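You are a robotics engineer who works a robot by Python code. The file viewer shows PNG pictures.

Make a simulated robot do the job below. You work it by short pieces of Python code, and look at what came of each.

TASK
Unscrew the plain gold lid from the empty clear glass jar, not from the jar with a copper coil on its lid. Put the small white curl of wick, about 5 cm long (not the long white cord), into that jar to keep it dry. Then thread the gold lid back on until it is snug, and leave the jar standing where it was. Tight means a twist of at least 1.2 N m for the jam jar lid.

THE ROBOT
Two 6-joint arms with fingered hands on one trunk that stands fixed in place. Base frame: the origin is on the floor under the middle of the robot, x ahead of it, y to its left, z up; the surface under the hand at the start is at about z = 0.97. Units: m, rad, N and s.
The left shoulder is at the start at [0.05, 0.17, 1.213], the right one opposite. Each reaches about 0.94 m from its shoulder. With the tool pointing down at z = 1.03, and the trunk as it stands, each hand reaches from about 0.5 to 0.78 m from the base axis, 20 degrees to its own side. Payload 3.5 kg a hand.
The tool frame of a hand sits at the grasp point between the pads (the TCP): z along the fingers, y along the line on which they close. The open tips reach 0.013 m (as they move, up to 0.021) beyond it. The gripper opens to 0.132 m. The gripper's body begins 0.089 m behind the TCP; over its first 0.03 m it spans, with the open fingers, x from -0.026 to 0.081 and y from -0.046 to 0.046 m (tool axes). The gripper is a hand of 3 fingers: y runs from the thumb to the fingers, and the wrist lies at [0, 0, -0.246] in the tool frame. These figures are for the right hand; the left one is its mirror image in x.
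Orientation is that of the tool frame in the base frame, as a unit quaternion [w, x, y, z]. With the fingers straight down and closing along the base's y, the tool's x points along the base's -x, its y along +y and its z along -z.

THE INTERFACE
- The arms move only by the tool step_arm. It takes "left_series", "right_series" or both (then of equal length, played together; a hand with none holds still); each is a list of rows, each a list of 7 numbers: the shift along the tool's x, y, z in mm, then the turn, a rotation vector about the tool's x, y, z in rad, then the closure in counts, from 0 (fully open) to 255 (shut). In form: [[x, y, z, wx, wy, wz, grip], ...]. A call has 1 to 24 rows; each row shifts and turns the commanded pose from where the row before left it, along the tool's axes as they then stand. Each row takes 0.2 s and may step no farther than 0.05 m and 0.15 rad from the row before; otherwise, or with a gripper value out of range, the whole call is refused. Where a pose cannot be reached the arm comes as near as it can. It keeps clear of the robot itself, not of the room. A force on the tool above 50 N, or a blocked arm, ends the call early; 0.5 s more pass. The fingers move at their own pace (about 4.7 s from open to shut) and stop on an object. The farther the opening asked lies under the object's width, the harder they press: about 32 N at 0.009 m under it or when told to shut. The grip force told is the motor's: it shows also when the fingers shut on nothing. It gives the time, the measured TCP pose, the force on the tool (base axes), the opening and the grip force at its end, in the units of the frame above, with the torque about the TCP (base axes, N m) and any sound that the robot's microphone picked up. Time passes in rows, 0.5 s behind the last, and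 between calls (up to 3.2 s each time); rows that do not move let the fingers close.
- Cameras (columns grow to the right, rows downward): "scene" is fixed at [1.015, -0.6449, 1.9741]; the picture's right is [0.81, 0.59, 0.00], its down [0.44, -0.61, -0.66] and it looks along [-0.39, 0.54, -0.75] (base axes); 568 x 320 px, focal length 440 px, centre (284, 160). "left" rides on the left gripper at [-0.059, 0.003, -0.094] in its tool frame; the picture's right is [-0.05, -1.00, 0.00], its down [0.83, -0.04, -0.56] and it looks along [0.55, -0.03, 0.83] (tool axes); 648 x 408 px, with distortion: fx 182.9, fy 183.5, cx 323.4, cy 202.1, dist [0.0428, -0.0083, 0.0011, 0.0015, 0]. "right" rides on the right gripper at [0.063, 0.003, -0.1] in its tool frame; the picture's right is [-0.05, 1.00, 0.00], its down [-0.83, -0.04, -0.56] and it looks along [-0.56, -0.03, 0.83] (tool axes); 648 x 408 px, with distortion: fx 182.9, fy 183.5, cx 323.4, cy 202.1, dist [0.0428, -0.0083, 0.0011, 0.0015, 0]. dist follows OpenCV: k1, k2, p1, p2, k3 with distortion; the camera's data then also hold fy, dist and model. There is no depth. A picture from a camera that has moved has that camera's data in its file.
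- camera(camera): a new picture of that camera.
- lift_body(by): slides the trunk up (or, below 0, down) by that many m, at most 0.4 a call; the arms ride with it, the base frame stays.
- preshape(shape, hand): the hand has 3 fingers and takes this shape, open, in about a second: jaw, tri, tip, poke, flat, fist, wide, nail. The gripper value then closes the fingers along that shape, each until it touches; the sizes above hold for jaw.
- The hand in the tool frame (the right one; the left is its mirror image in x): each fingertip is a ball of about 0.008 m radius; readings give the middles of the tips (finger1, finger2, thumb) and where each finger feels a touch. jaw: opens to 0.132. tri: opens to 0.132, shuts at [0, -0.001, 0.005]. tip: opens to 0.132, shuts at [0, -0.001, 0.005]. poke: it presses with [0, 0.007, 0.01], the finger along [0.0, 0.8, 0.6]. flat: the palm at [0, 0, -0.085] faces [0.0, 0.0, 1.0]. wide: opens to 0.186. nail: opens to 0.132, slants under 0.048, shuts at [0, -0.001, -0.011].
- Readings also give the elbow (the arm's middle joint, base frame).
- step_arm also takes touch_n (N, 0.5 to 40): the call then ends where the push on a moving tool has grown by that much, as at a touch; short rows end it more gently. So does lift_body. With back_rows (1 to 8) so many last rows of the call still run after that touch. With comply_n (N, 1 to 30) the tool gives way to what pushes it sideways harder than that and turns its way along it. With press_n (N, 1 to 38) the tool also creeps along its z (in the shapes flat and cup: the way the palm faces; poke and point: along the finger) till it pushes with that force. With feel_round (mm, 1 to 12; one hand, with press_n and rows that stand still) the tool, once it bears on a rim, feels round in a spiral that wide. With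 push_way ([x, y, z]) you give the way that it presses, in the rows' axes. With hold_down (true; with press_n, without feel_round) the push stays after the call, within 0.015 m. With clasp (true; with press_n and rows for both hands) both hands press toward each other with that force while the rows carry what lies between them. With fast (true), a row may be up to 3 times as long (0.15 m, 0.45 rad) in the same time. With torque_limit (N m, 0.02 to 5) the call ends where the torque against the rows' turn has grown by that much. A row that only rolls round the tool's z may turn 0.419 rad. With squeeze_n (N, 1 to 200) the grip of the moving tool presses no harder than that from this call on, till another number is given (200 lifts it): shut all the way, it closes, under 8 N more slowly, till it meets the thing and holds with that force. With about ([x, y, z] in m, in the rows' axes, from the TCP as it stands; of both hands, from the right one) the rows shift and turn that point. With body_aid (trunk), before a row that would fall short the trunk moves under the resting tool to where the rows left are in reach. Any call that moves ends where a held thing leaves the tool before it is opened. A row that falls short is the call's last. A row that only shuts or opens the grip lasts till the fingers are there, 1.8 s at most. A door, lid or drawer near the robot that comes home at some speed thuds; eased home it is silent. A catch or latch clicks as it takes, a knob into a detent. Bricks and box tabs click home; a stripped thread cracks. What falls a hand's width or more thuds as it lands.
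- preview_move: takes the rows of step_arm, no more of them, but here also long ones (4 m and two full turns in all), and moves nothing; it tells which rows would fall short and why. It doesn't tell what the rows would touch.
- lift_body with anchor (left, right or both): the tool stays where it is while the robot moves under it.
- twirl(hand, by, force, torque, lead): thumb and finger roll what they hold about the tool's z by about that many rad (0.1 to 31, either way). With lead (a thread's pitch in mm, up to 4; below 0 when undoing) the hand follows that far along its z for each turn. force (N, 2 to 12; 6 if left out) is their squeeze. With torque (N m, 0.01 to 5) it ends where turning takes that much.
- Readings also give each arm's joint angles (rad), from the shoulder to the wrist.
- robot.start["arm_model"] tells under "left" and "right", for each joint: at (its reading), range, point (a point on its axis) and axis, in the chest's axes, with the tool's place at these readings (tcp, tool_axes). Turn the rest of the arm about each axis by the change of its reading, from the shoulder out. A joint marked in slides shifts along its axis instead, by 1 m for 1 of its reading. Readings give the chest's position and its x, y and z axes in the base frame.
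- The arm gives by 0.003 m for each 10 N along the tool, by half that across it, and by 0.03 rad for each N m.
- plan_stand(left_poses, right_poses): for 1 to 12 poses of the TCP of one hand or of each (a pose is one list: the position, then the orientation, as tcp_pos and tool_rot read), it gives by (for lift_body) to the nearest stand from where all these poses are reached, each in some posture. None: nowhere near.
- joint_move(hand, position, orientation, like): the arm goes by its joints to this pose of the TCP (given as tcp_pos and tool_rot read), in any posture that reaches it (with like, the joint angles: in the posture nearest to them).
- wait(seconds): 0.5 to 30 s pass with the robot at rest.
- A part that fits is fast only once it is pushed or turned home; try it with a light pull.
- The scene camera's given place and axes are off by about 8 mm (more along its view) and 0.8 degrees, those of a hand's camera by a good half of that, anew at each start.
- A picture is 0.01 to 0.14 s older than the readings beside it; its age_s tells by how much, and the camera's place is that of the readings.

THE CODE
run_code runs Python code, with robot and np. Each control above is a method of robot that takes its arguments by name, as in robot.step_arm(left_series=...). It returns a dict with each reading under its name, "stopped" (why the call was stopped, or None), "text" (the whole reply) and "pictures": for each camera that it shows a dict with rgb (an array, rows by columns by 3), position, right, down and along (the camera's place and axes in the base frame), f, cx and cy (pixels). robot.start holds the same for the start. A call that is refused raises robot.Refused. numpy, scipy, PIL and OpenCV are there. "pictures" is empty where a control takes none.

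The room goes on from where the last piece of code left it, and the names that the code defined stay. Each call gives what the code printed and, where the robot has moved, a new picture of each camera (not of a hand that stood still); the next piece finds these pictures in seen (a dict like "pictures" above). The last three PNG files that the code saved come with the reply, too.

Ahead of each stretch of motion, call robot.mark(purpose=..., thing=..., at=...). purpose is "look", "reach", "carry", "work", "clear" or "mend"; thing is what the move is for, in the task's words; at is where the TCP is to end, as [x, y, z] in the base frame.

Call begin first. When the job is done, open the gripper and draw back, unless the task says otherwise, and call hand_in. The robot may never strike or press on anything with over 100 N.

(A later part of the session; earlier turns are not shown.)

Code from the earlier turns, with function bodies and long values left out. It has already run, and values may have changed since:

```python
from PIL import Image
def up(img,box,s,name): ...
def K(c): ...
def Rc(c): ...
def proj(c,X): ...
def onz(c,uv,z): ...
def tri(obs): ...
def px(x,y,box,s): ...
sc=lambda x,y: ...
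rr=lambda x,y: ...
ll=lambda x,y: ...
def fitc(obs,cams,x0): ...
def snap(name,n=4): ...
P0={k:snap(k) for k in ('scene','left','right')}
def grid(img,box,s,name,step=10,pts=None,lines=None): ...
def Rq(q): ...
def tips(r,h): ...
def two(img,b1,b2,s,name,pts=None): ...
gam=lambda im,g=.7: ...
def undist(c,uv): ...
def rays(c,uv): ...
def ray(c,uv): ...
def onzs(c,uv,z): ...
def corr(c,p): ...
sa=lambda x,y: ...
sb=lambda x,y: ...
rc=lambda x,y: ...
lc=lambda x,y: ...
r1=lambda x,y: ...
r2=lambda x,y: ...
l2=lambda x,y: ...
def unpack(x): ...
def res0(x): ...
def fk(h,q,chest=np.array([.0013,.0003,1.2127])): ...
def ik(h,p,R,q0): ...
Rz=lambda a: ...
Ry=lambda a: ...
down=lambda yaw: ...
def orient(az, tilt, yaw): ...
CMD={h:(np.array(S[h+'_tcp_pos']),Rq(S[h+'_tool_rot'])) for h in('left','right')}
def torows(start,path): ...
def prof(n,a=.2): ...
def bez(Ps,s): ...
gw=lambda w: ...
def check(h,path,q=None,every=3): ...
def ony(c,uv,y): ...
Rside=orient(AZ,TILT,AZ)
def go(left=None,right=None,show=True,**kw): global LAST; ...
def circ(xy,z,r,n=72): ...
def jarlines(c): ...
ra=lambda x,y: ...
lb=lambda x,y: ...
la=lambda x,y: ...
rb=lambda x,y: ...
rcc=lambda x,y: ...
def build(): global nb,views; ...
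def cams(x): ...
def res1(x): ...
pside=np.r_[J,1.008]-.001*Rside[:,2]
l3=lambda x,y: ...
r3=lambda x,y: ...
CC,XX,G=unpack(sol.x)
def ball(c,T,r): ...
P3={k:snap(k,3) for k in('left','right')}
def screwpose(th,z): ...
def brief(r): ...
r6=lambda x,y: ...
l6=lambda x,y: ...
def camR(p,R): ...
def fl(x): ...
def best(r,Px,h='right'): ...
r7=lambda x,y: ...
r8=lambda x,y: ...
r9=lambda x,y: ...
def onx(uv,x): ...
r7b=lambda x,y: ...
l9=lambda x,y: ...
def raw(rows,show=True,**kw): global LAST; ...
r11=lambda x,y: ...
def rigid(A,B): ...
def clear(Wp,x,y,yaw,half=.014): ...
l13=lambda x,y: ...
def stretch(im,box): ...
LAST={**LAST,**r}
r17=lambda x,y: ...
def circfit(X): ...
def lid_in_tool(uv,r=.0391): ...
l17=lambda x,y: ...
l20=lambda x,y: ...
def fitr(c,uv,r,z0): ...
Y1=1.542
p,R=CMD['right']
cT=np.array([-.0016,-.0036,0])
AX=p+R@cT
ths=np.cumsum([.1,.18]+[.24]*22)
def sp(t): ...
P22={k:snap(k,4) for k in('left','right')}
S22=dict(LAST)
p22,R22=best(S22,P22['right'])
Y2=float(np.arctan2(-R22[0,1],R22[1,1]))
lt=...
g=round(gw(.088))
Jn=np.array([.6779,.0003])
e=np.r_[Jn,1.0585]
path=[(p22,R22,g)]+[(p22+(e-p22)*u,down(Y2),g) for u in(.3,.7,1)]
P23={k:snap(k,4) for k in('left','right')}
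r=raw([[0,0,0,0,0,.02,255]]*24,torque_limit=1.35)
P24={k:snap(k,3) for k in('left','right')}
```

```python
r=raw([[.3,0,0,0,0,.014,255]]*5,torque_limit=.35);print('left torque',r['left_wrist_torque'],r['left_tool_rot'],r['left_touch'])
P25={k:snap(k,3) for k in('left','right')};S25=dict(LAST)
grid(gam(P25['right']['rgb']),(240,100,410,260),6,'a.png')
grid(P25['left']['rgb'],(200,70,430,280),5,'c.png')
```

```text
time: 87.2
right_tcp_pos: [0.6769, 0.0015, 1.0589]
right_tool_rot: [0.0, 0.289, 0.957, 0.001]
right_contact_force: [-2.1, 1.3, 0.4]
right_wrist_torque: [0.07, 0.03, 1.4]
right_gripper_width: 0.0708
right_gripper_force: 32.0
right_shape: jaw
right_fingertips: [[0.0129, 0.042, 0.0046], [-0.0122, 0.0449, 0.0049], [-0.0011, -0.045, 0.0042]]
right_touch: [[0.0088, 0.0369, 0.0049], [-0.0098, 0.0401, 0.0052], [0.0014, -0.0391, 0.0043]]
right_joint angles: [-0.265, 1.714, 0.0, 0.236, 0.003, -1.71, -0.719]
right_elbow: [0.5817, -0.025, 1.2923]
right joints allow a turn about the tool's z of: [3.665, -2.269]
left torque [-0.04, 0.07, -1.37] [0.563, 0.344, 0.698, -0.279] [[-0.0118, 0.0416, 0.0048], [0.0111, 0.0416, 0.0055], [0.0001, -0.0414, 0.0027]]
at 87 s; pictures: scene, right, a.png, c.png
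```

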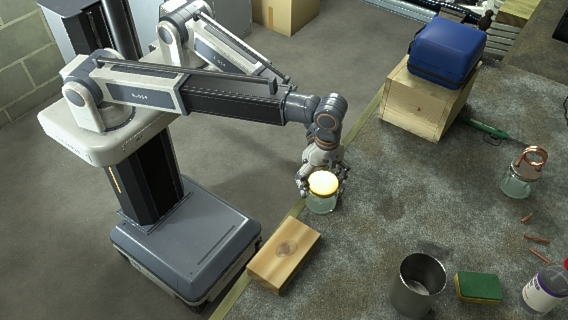

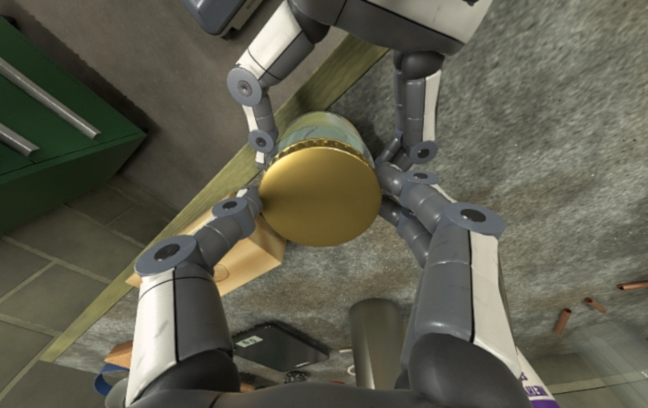

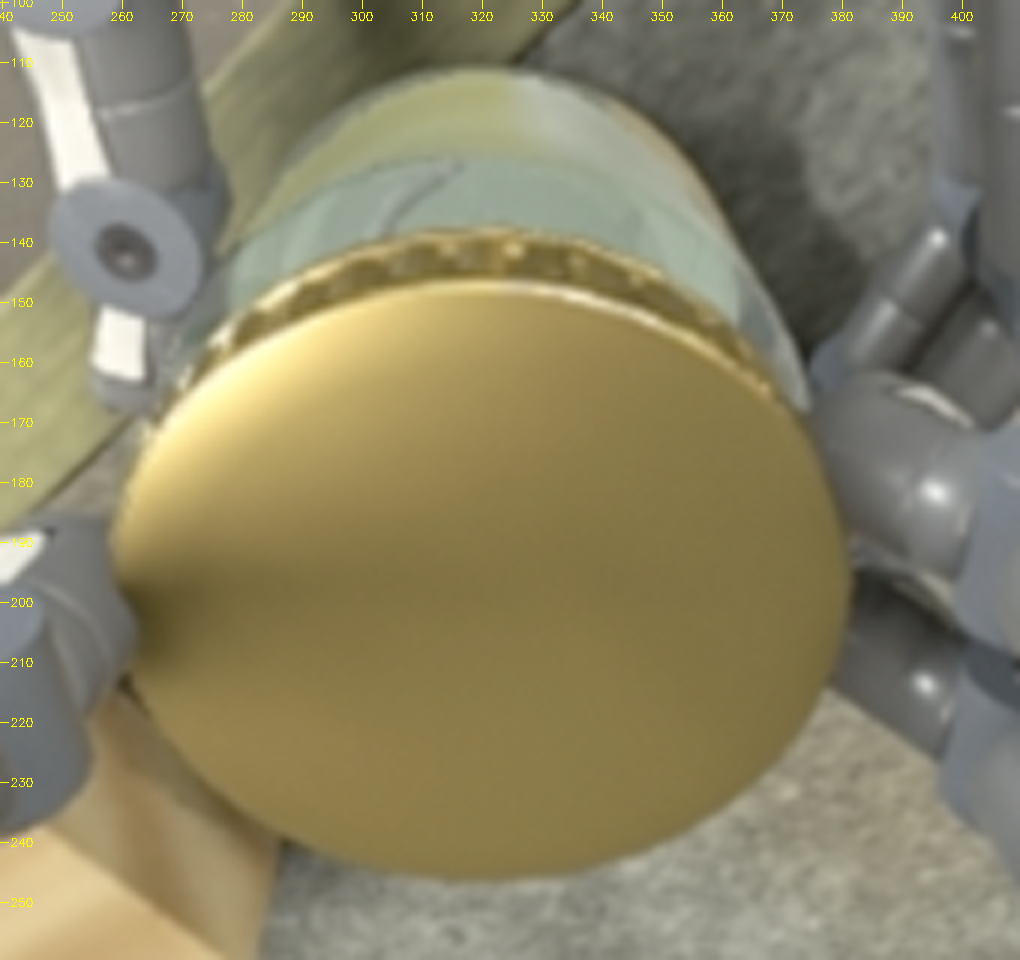

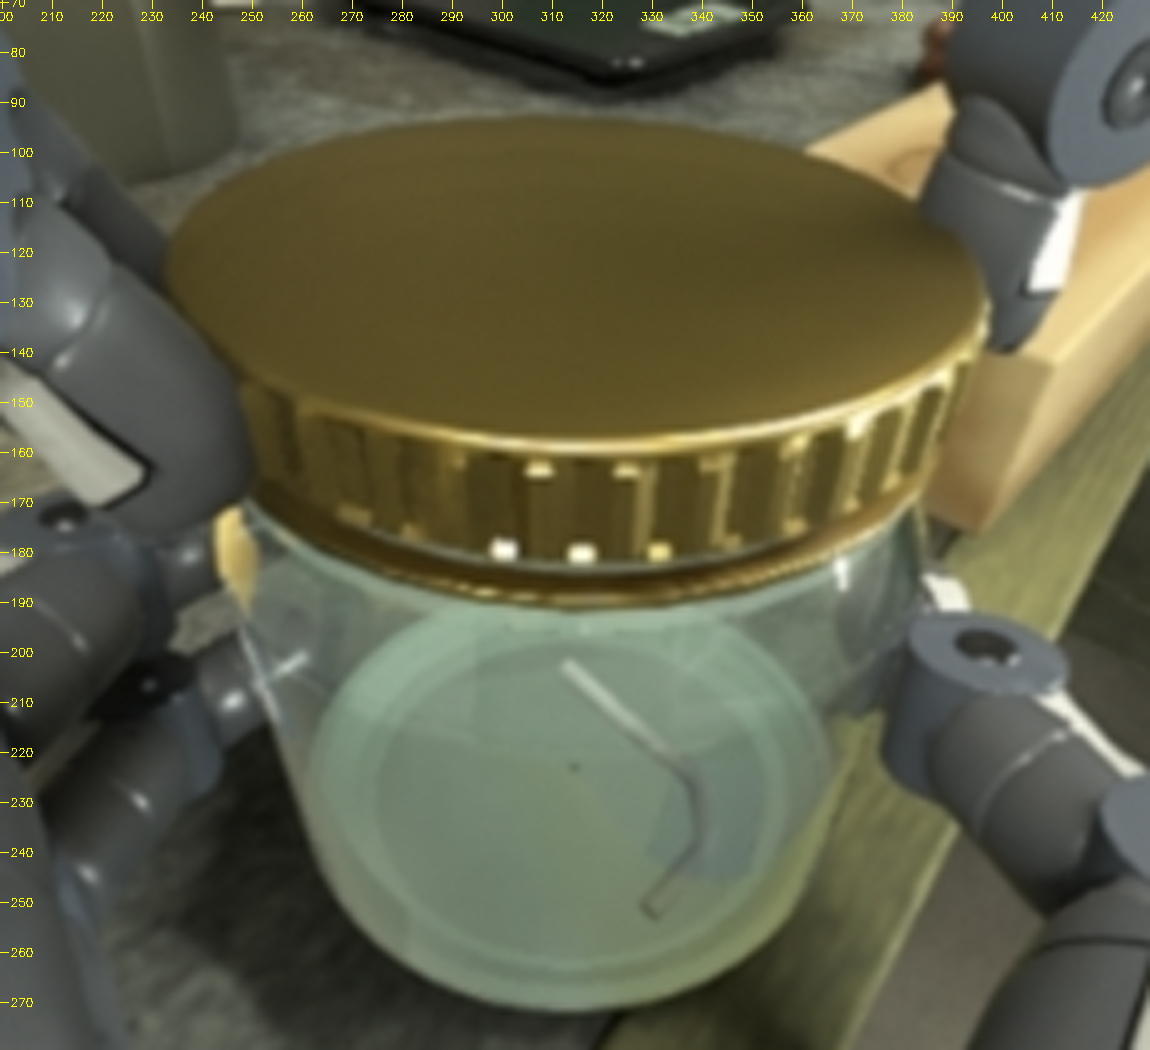

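```python
p25,R25=best(S25,P25['right'])
robot.mark(purpose='clear',thing='the closed jar',at=[.665,-.06,1.17])
CMD['right']=(p25.copy(),R25);g=round(gw(.097))
r=go(None,[(p25,R25,g)],show=False);print(r['stopped'],r['right_gripper_width'],r.get('right_touch'),r['left_wrist_torque'],r['left_contact_force'])
r=go([(pside,Rside,gw(.108))],[(p25+[0,0,0],R25,g)],show=False);print(r['stopped'],r['left_gripper_width'],r.get('left_touch'))
if r['left_gripper_width']>.1 and r['right_gripper_width']>.09:
    s=prof(13,.3);eL=pside-.075*Rside[:,2]+[0,.04,.035]
    pathL=[(bez([pside,pside-.06*Rside[:,2],pside-.075*Rside[:,2],eL],u),Rside,gw(.108+.024*min(1,2*u))) for u in s]
    pathR=[(bez([p25,p25+[0,0,.09],[.665,-.06,1.17]],u),R25,gw(.097+.035*max(0,2*u-1))) for u in s]
    check('left',pathL);check('right',pathR)
    r=go(pathL,pathR,show=False);brief(r)
P26={k:snap(k,4) for k in('left','right','scene')};S26=dict(LAST)
grid(P26['left']['rgb'],(250,70,420,220),7,'a.png',lines=jarlines(corr(P26['left'],CC['left']))[:1])
two(P0['scene']['rgb'],(240,150,360,300),(240,150,360,300),6,'/tmp/x.bmp')
grid(P26['scene']['rgb'],(240,150,360,300),6,'/tmp/t2.bmp')
Image.fromarray(np.hstack([np.array(Image.open('/tmp/t1.bmp')),np.array(Image.open('/tmp/t2.bmp'))])).save('b.png')
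```

```text
tcp/cam/fk [0.6769 0.0015 1.0589] [0.6776 0.001  1.0588] [0.6781 0.0018 1.0592]
left err mm [ 2.3 -0.4 -0.8] rad [ 0.004  0.    -0.005]
right err mm [ 0.8 -0.7 -0.4] rad [ 0.    0.   -0.04]
None 0.0947 None [0.02, -0.03, 0.0] [1.2, 0.1, -0.2]
left err mm [ 2.3 -0.2 -0.7] rad [ 0.002  0.001 -0.006]
right err mm [ 0.7 -0.6 -0.4] rad [ 0.    0.   -0.04]
None 0.106 None
left max step 13.697190299651506 0.0
2 [0.6652 0.0165 1.0126] [ 0.07  1.26  0.    0.07  1.55 -0.91 -0.24] wrist [0.511 0.201 1.064]
5 [0.643  0.0464 1.0229] [ 0.14  1.26  0.    0.04  1.52 -0.98 -0.23] wrist [0.488 0.231 1.074]
8 [0.6327 0.0737 1.0395] [ 0.2   1.3   0.    0.03  1.48 -1.04 -0.2 ] wrist [0.478 0.258 1.091]
11 [0.6311 0.0954 1.0573] [ 0.25  1.34  0.    0.03  1.45 -1.09 -0.16] wrist [0.476 0.28  1.108]
12 [0.6311 0.0971 1.0588] [ 0.26  1.34  0.    0.03  1.45 -1.1  -0.15] wrist [0.476 0.281 1.11 ]
right max step 16.00060094247675 0.0
2 [0.6773 0.0004 1.0807] [-0.26  1.74  0.    0.24  0.   -1.74 -0.72] wrist [ 0.677 -0.     1.327]
5 [ 0.675  -0.0107  1.1254] [-0.25  1.81  0.    0.24  0.   -1.81 -0.74] wrist [ 0.675 -0.011  1.371]
8 [ 0.67   -0.0354  1.157 ] [-0.21  1.86  0.    0.24  0.   -1.86 -0.77] wrist [ 0.67  -0.036  1.403]
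11 [ 0.6654 -0.0583  1.1694] [-0.18  1.88  0.    0.24  0.   -1.88 -0.81] wrist [ 0.665 -0.059  1.415]
12 [ 0.665 -0.06   1.17 ] [-0.18  1.88  0.    0.24  0.   -1.88 -0.81] wrist [ 0.665 -0.06   1.416]
left err mm [2.4 0.3 1. ] rad [ 0.005  0.003 -0.004]
right err mm [-2.5  0.5 -2.5] rad [ 0.    0.   -0.04]
stopped None
left_tcp_pos [0.6335, 0.0974, 1.0598]
left_contact_force [0.0, 0.2, 0.0]
left_wrist_torque [-0.02, 0.02, -0.01]
left_gripper_width 0.1302
left_gripper_force 0.2
left_joint angles [0.255, 1.346, 0.0, 0.033, 1.443, -1.103, -0.148]
right_tcp_pos [0.6625, -0.0595, 1.1675]
right_contact_force [-0.3, 0.7, 0.5]
right_wrist_torque [0.01, 0.02, 0.0]
right_gripper_width 0.1318
right_gripper_force 0.0
right_joint angles [-0.178, 1.888, 0.0, 0.234, 0.002, -1.887, -0.766]
left joints allow a turn about the tool's z of [2.793, -3.142]
right joints allow a turn about the tool's z of [3.665, -2.094]
at 93 s; pictures: scene, right, left, a.png, b.png
```

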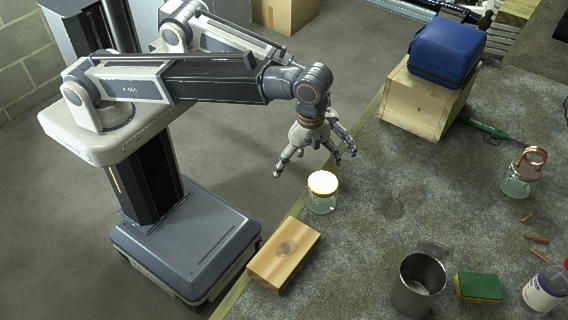

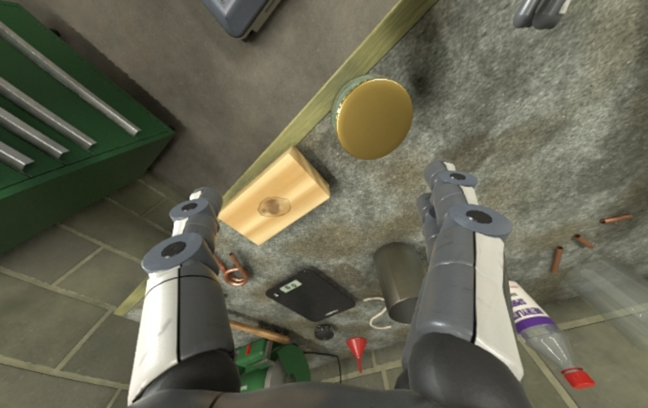

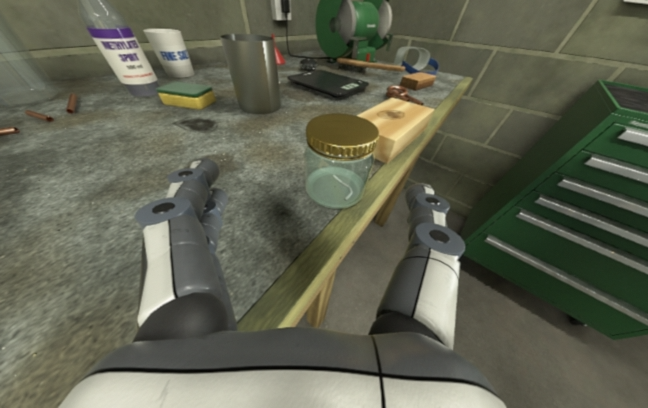

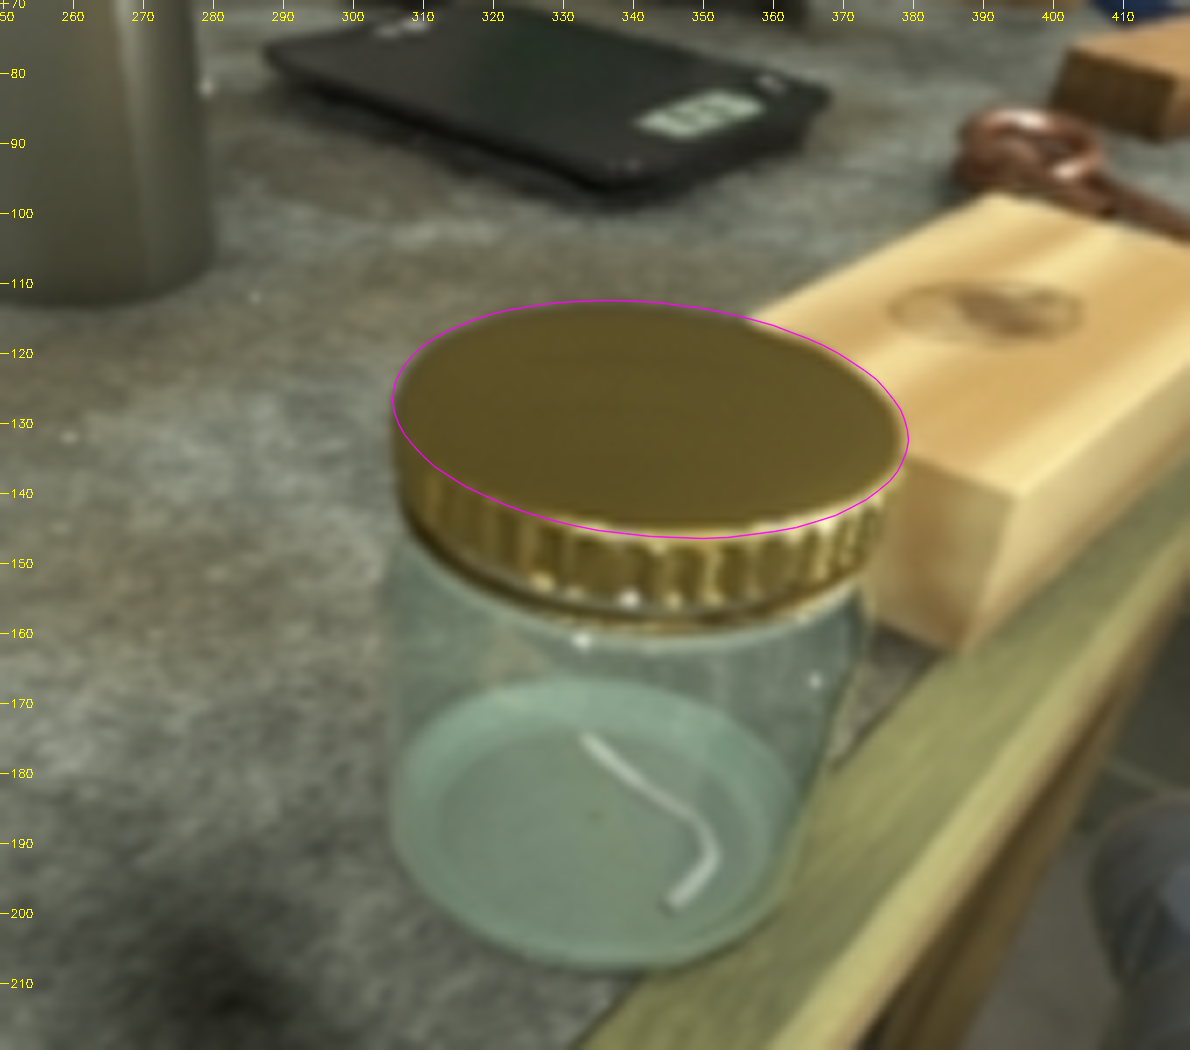

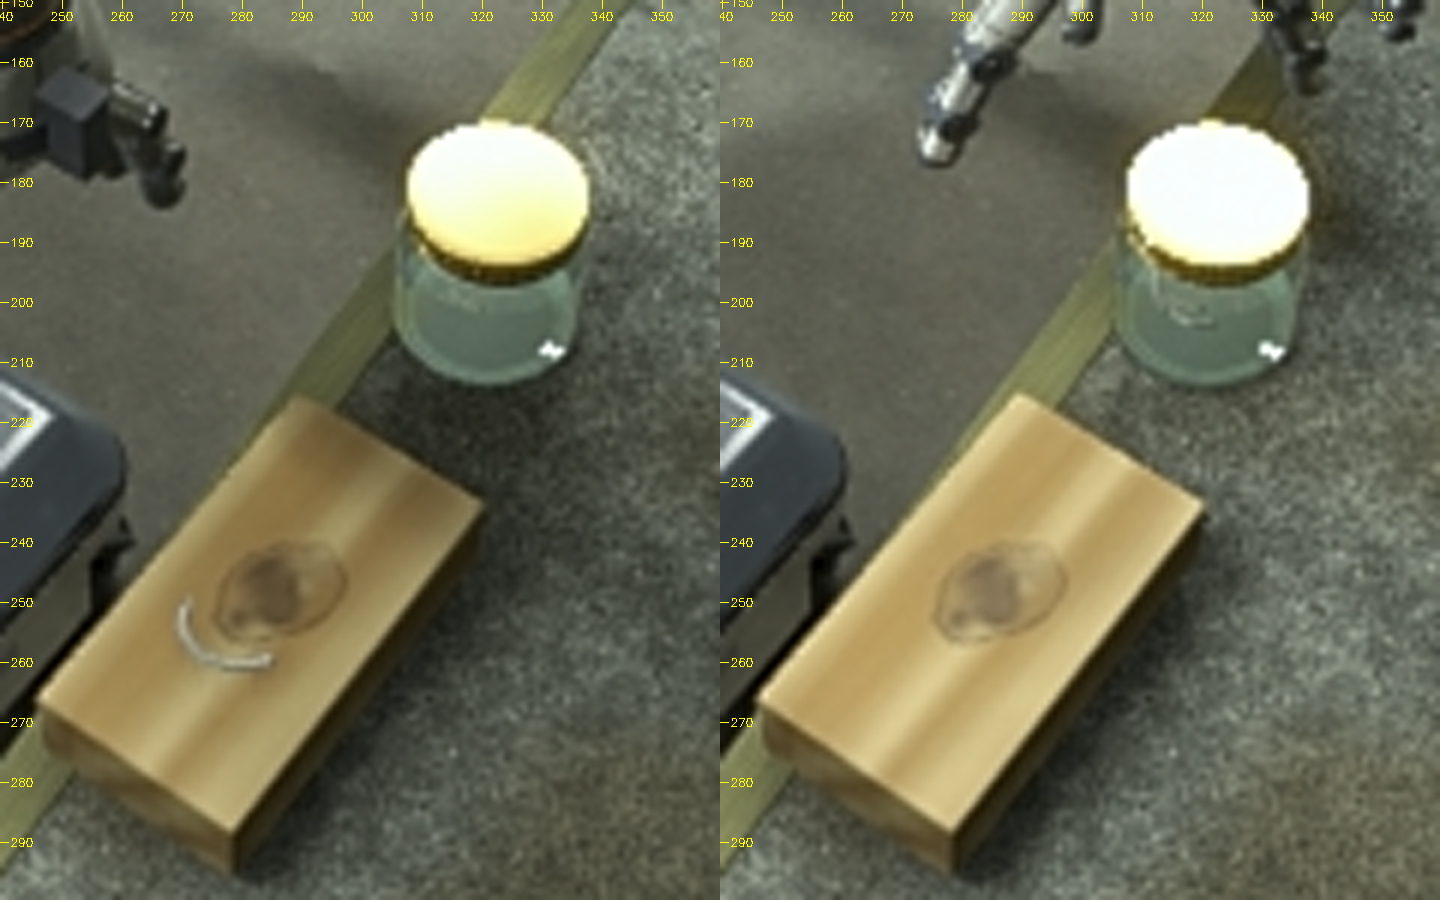

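Request:
hand_in()

```text
Handed in.
```

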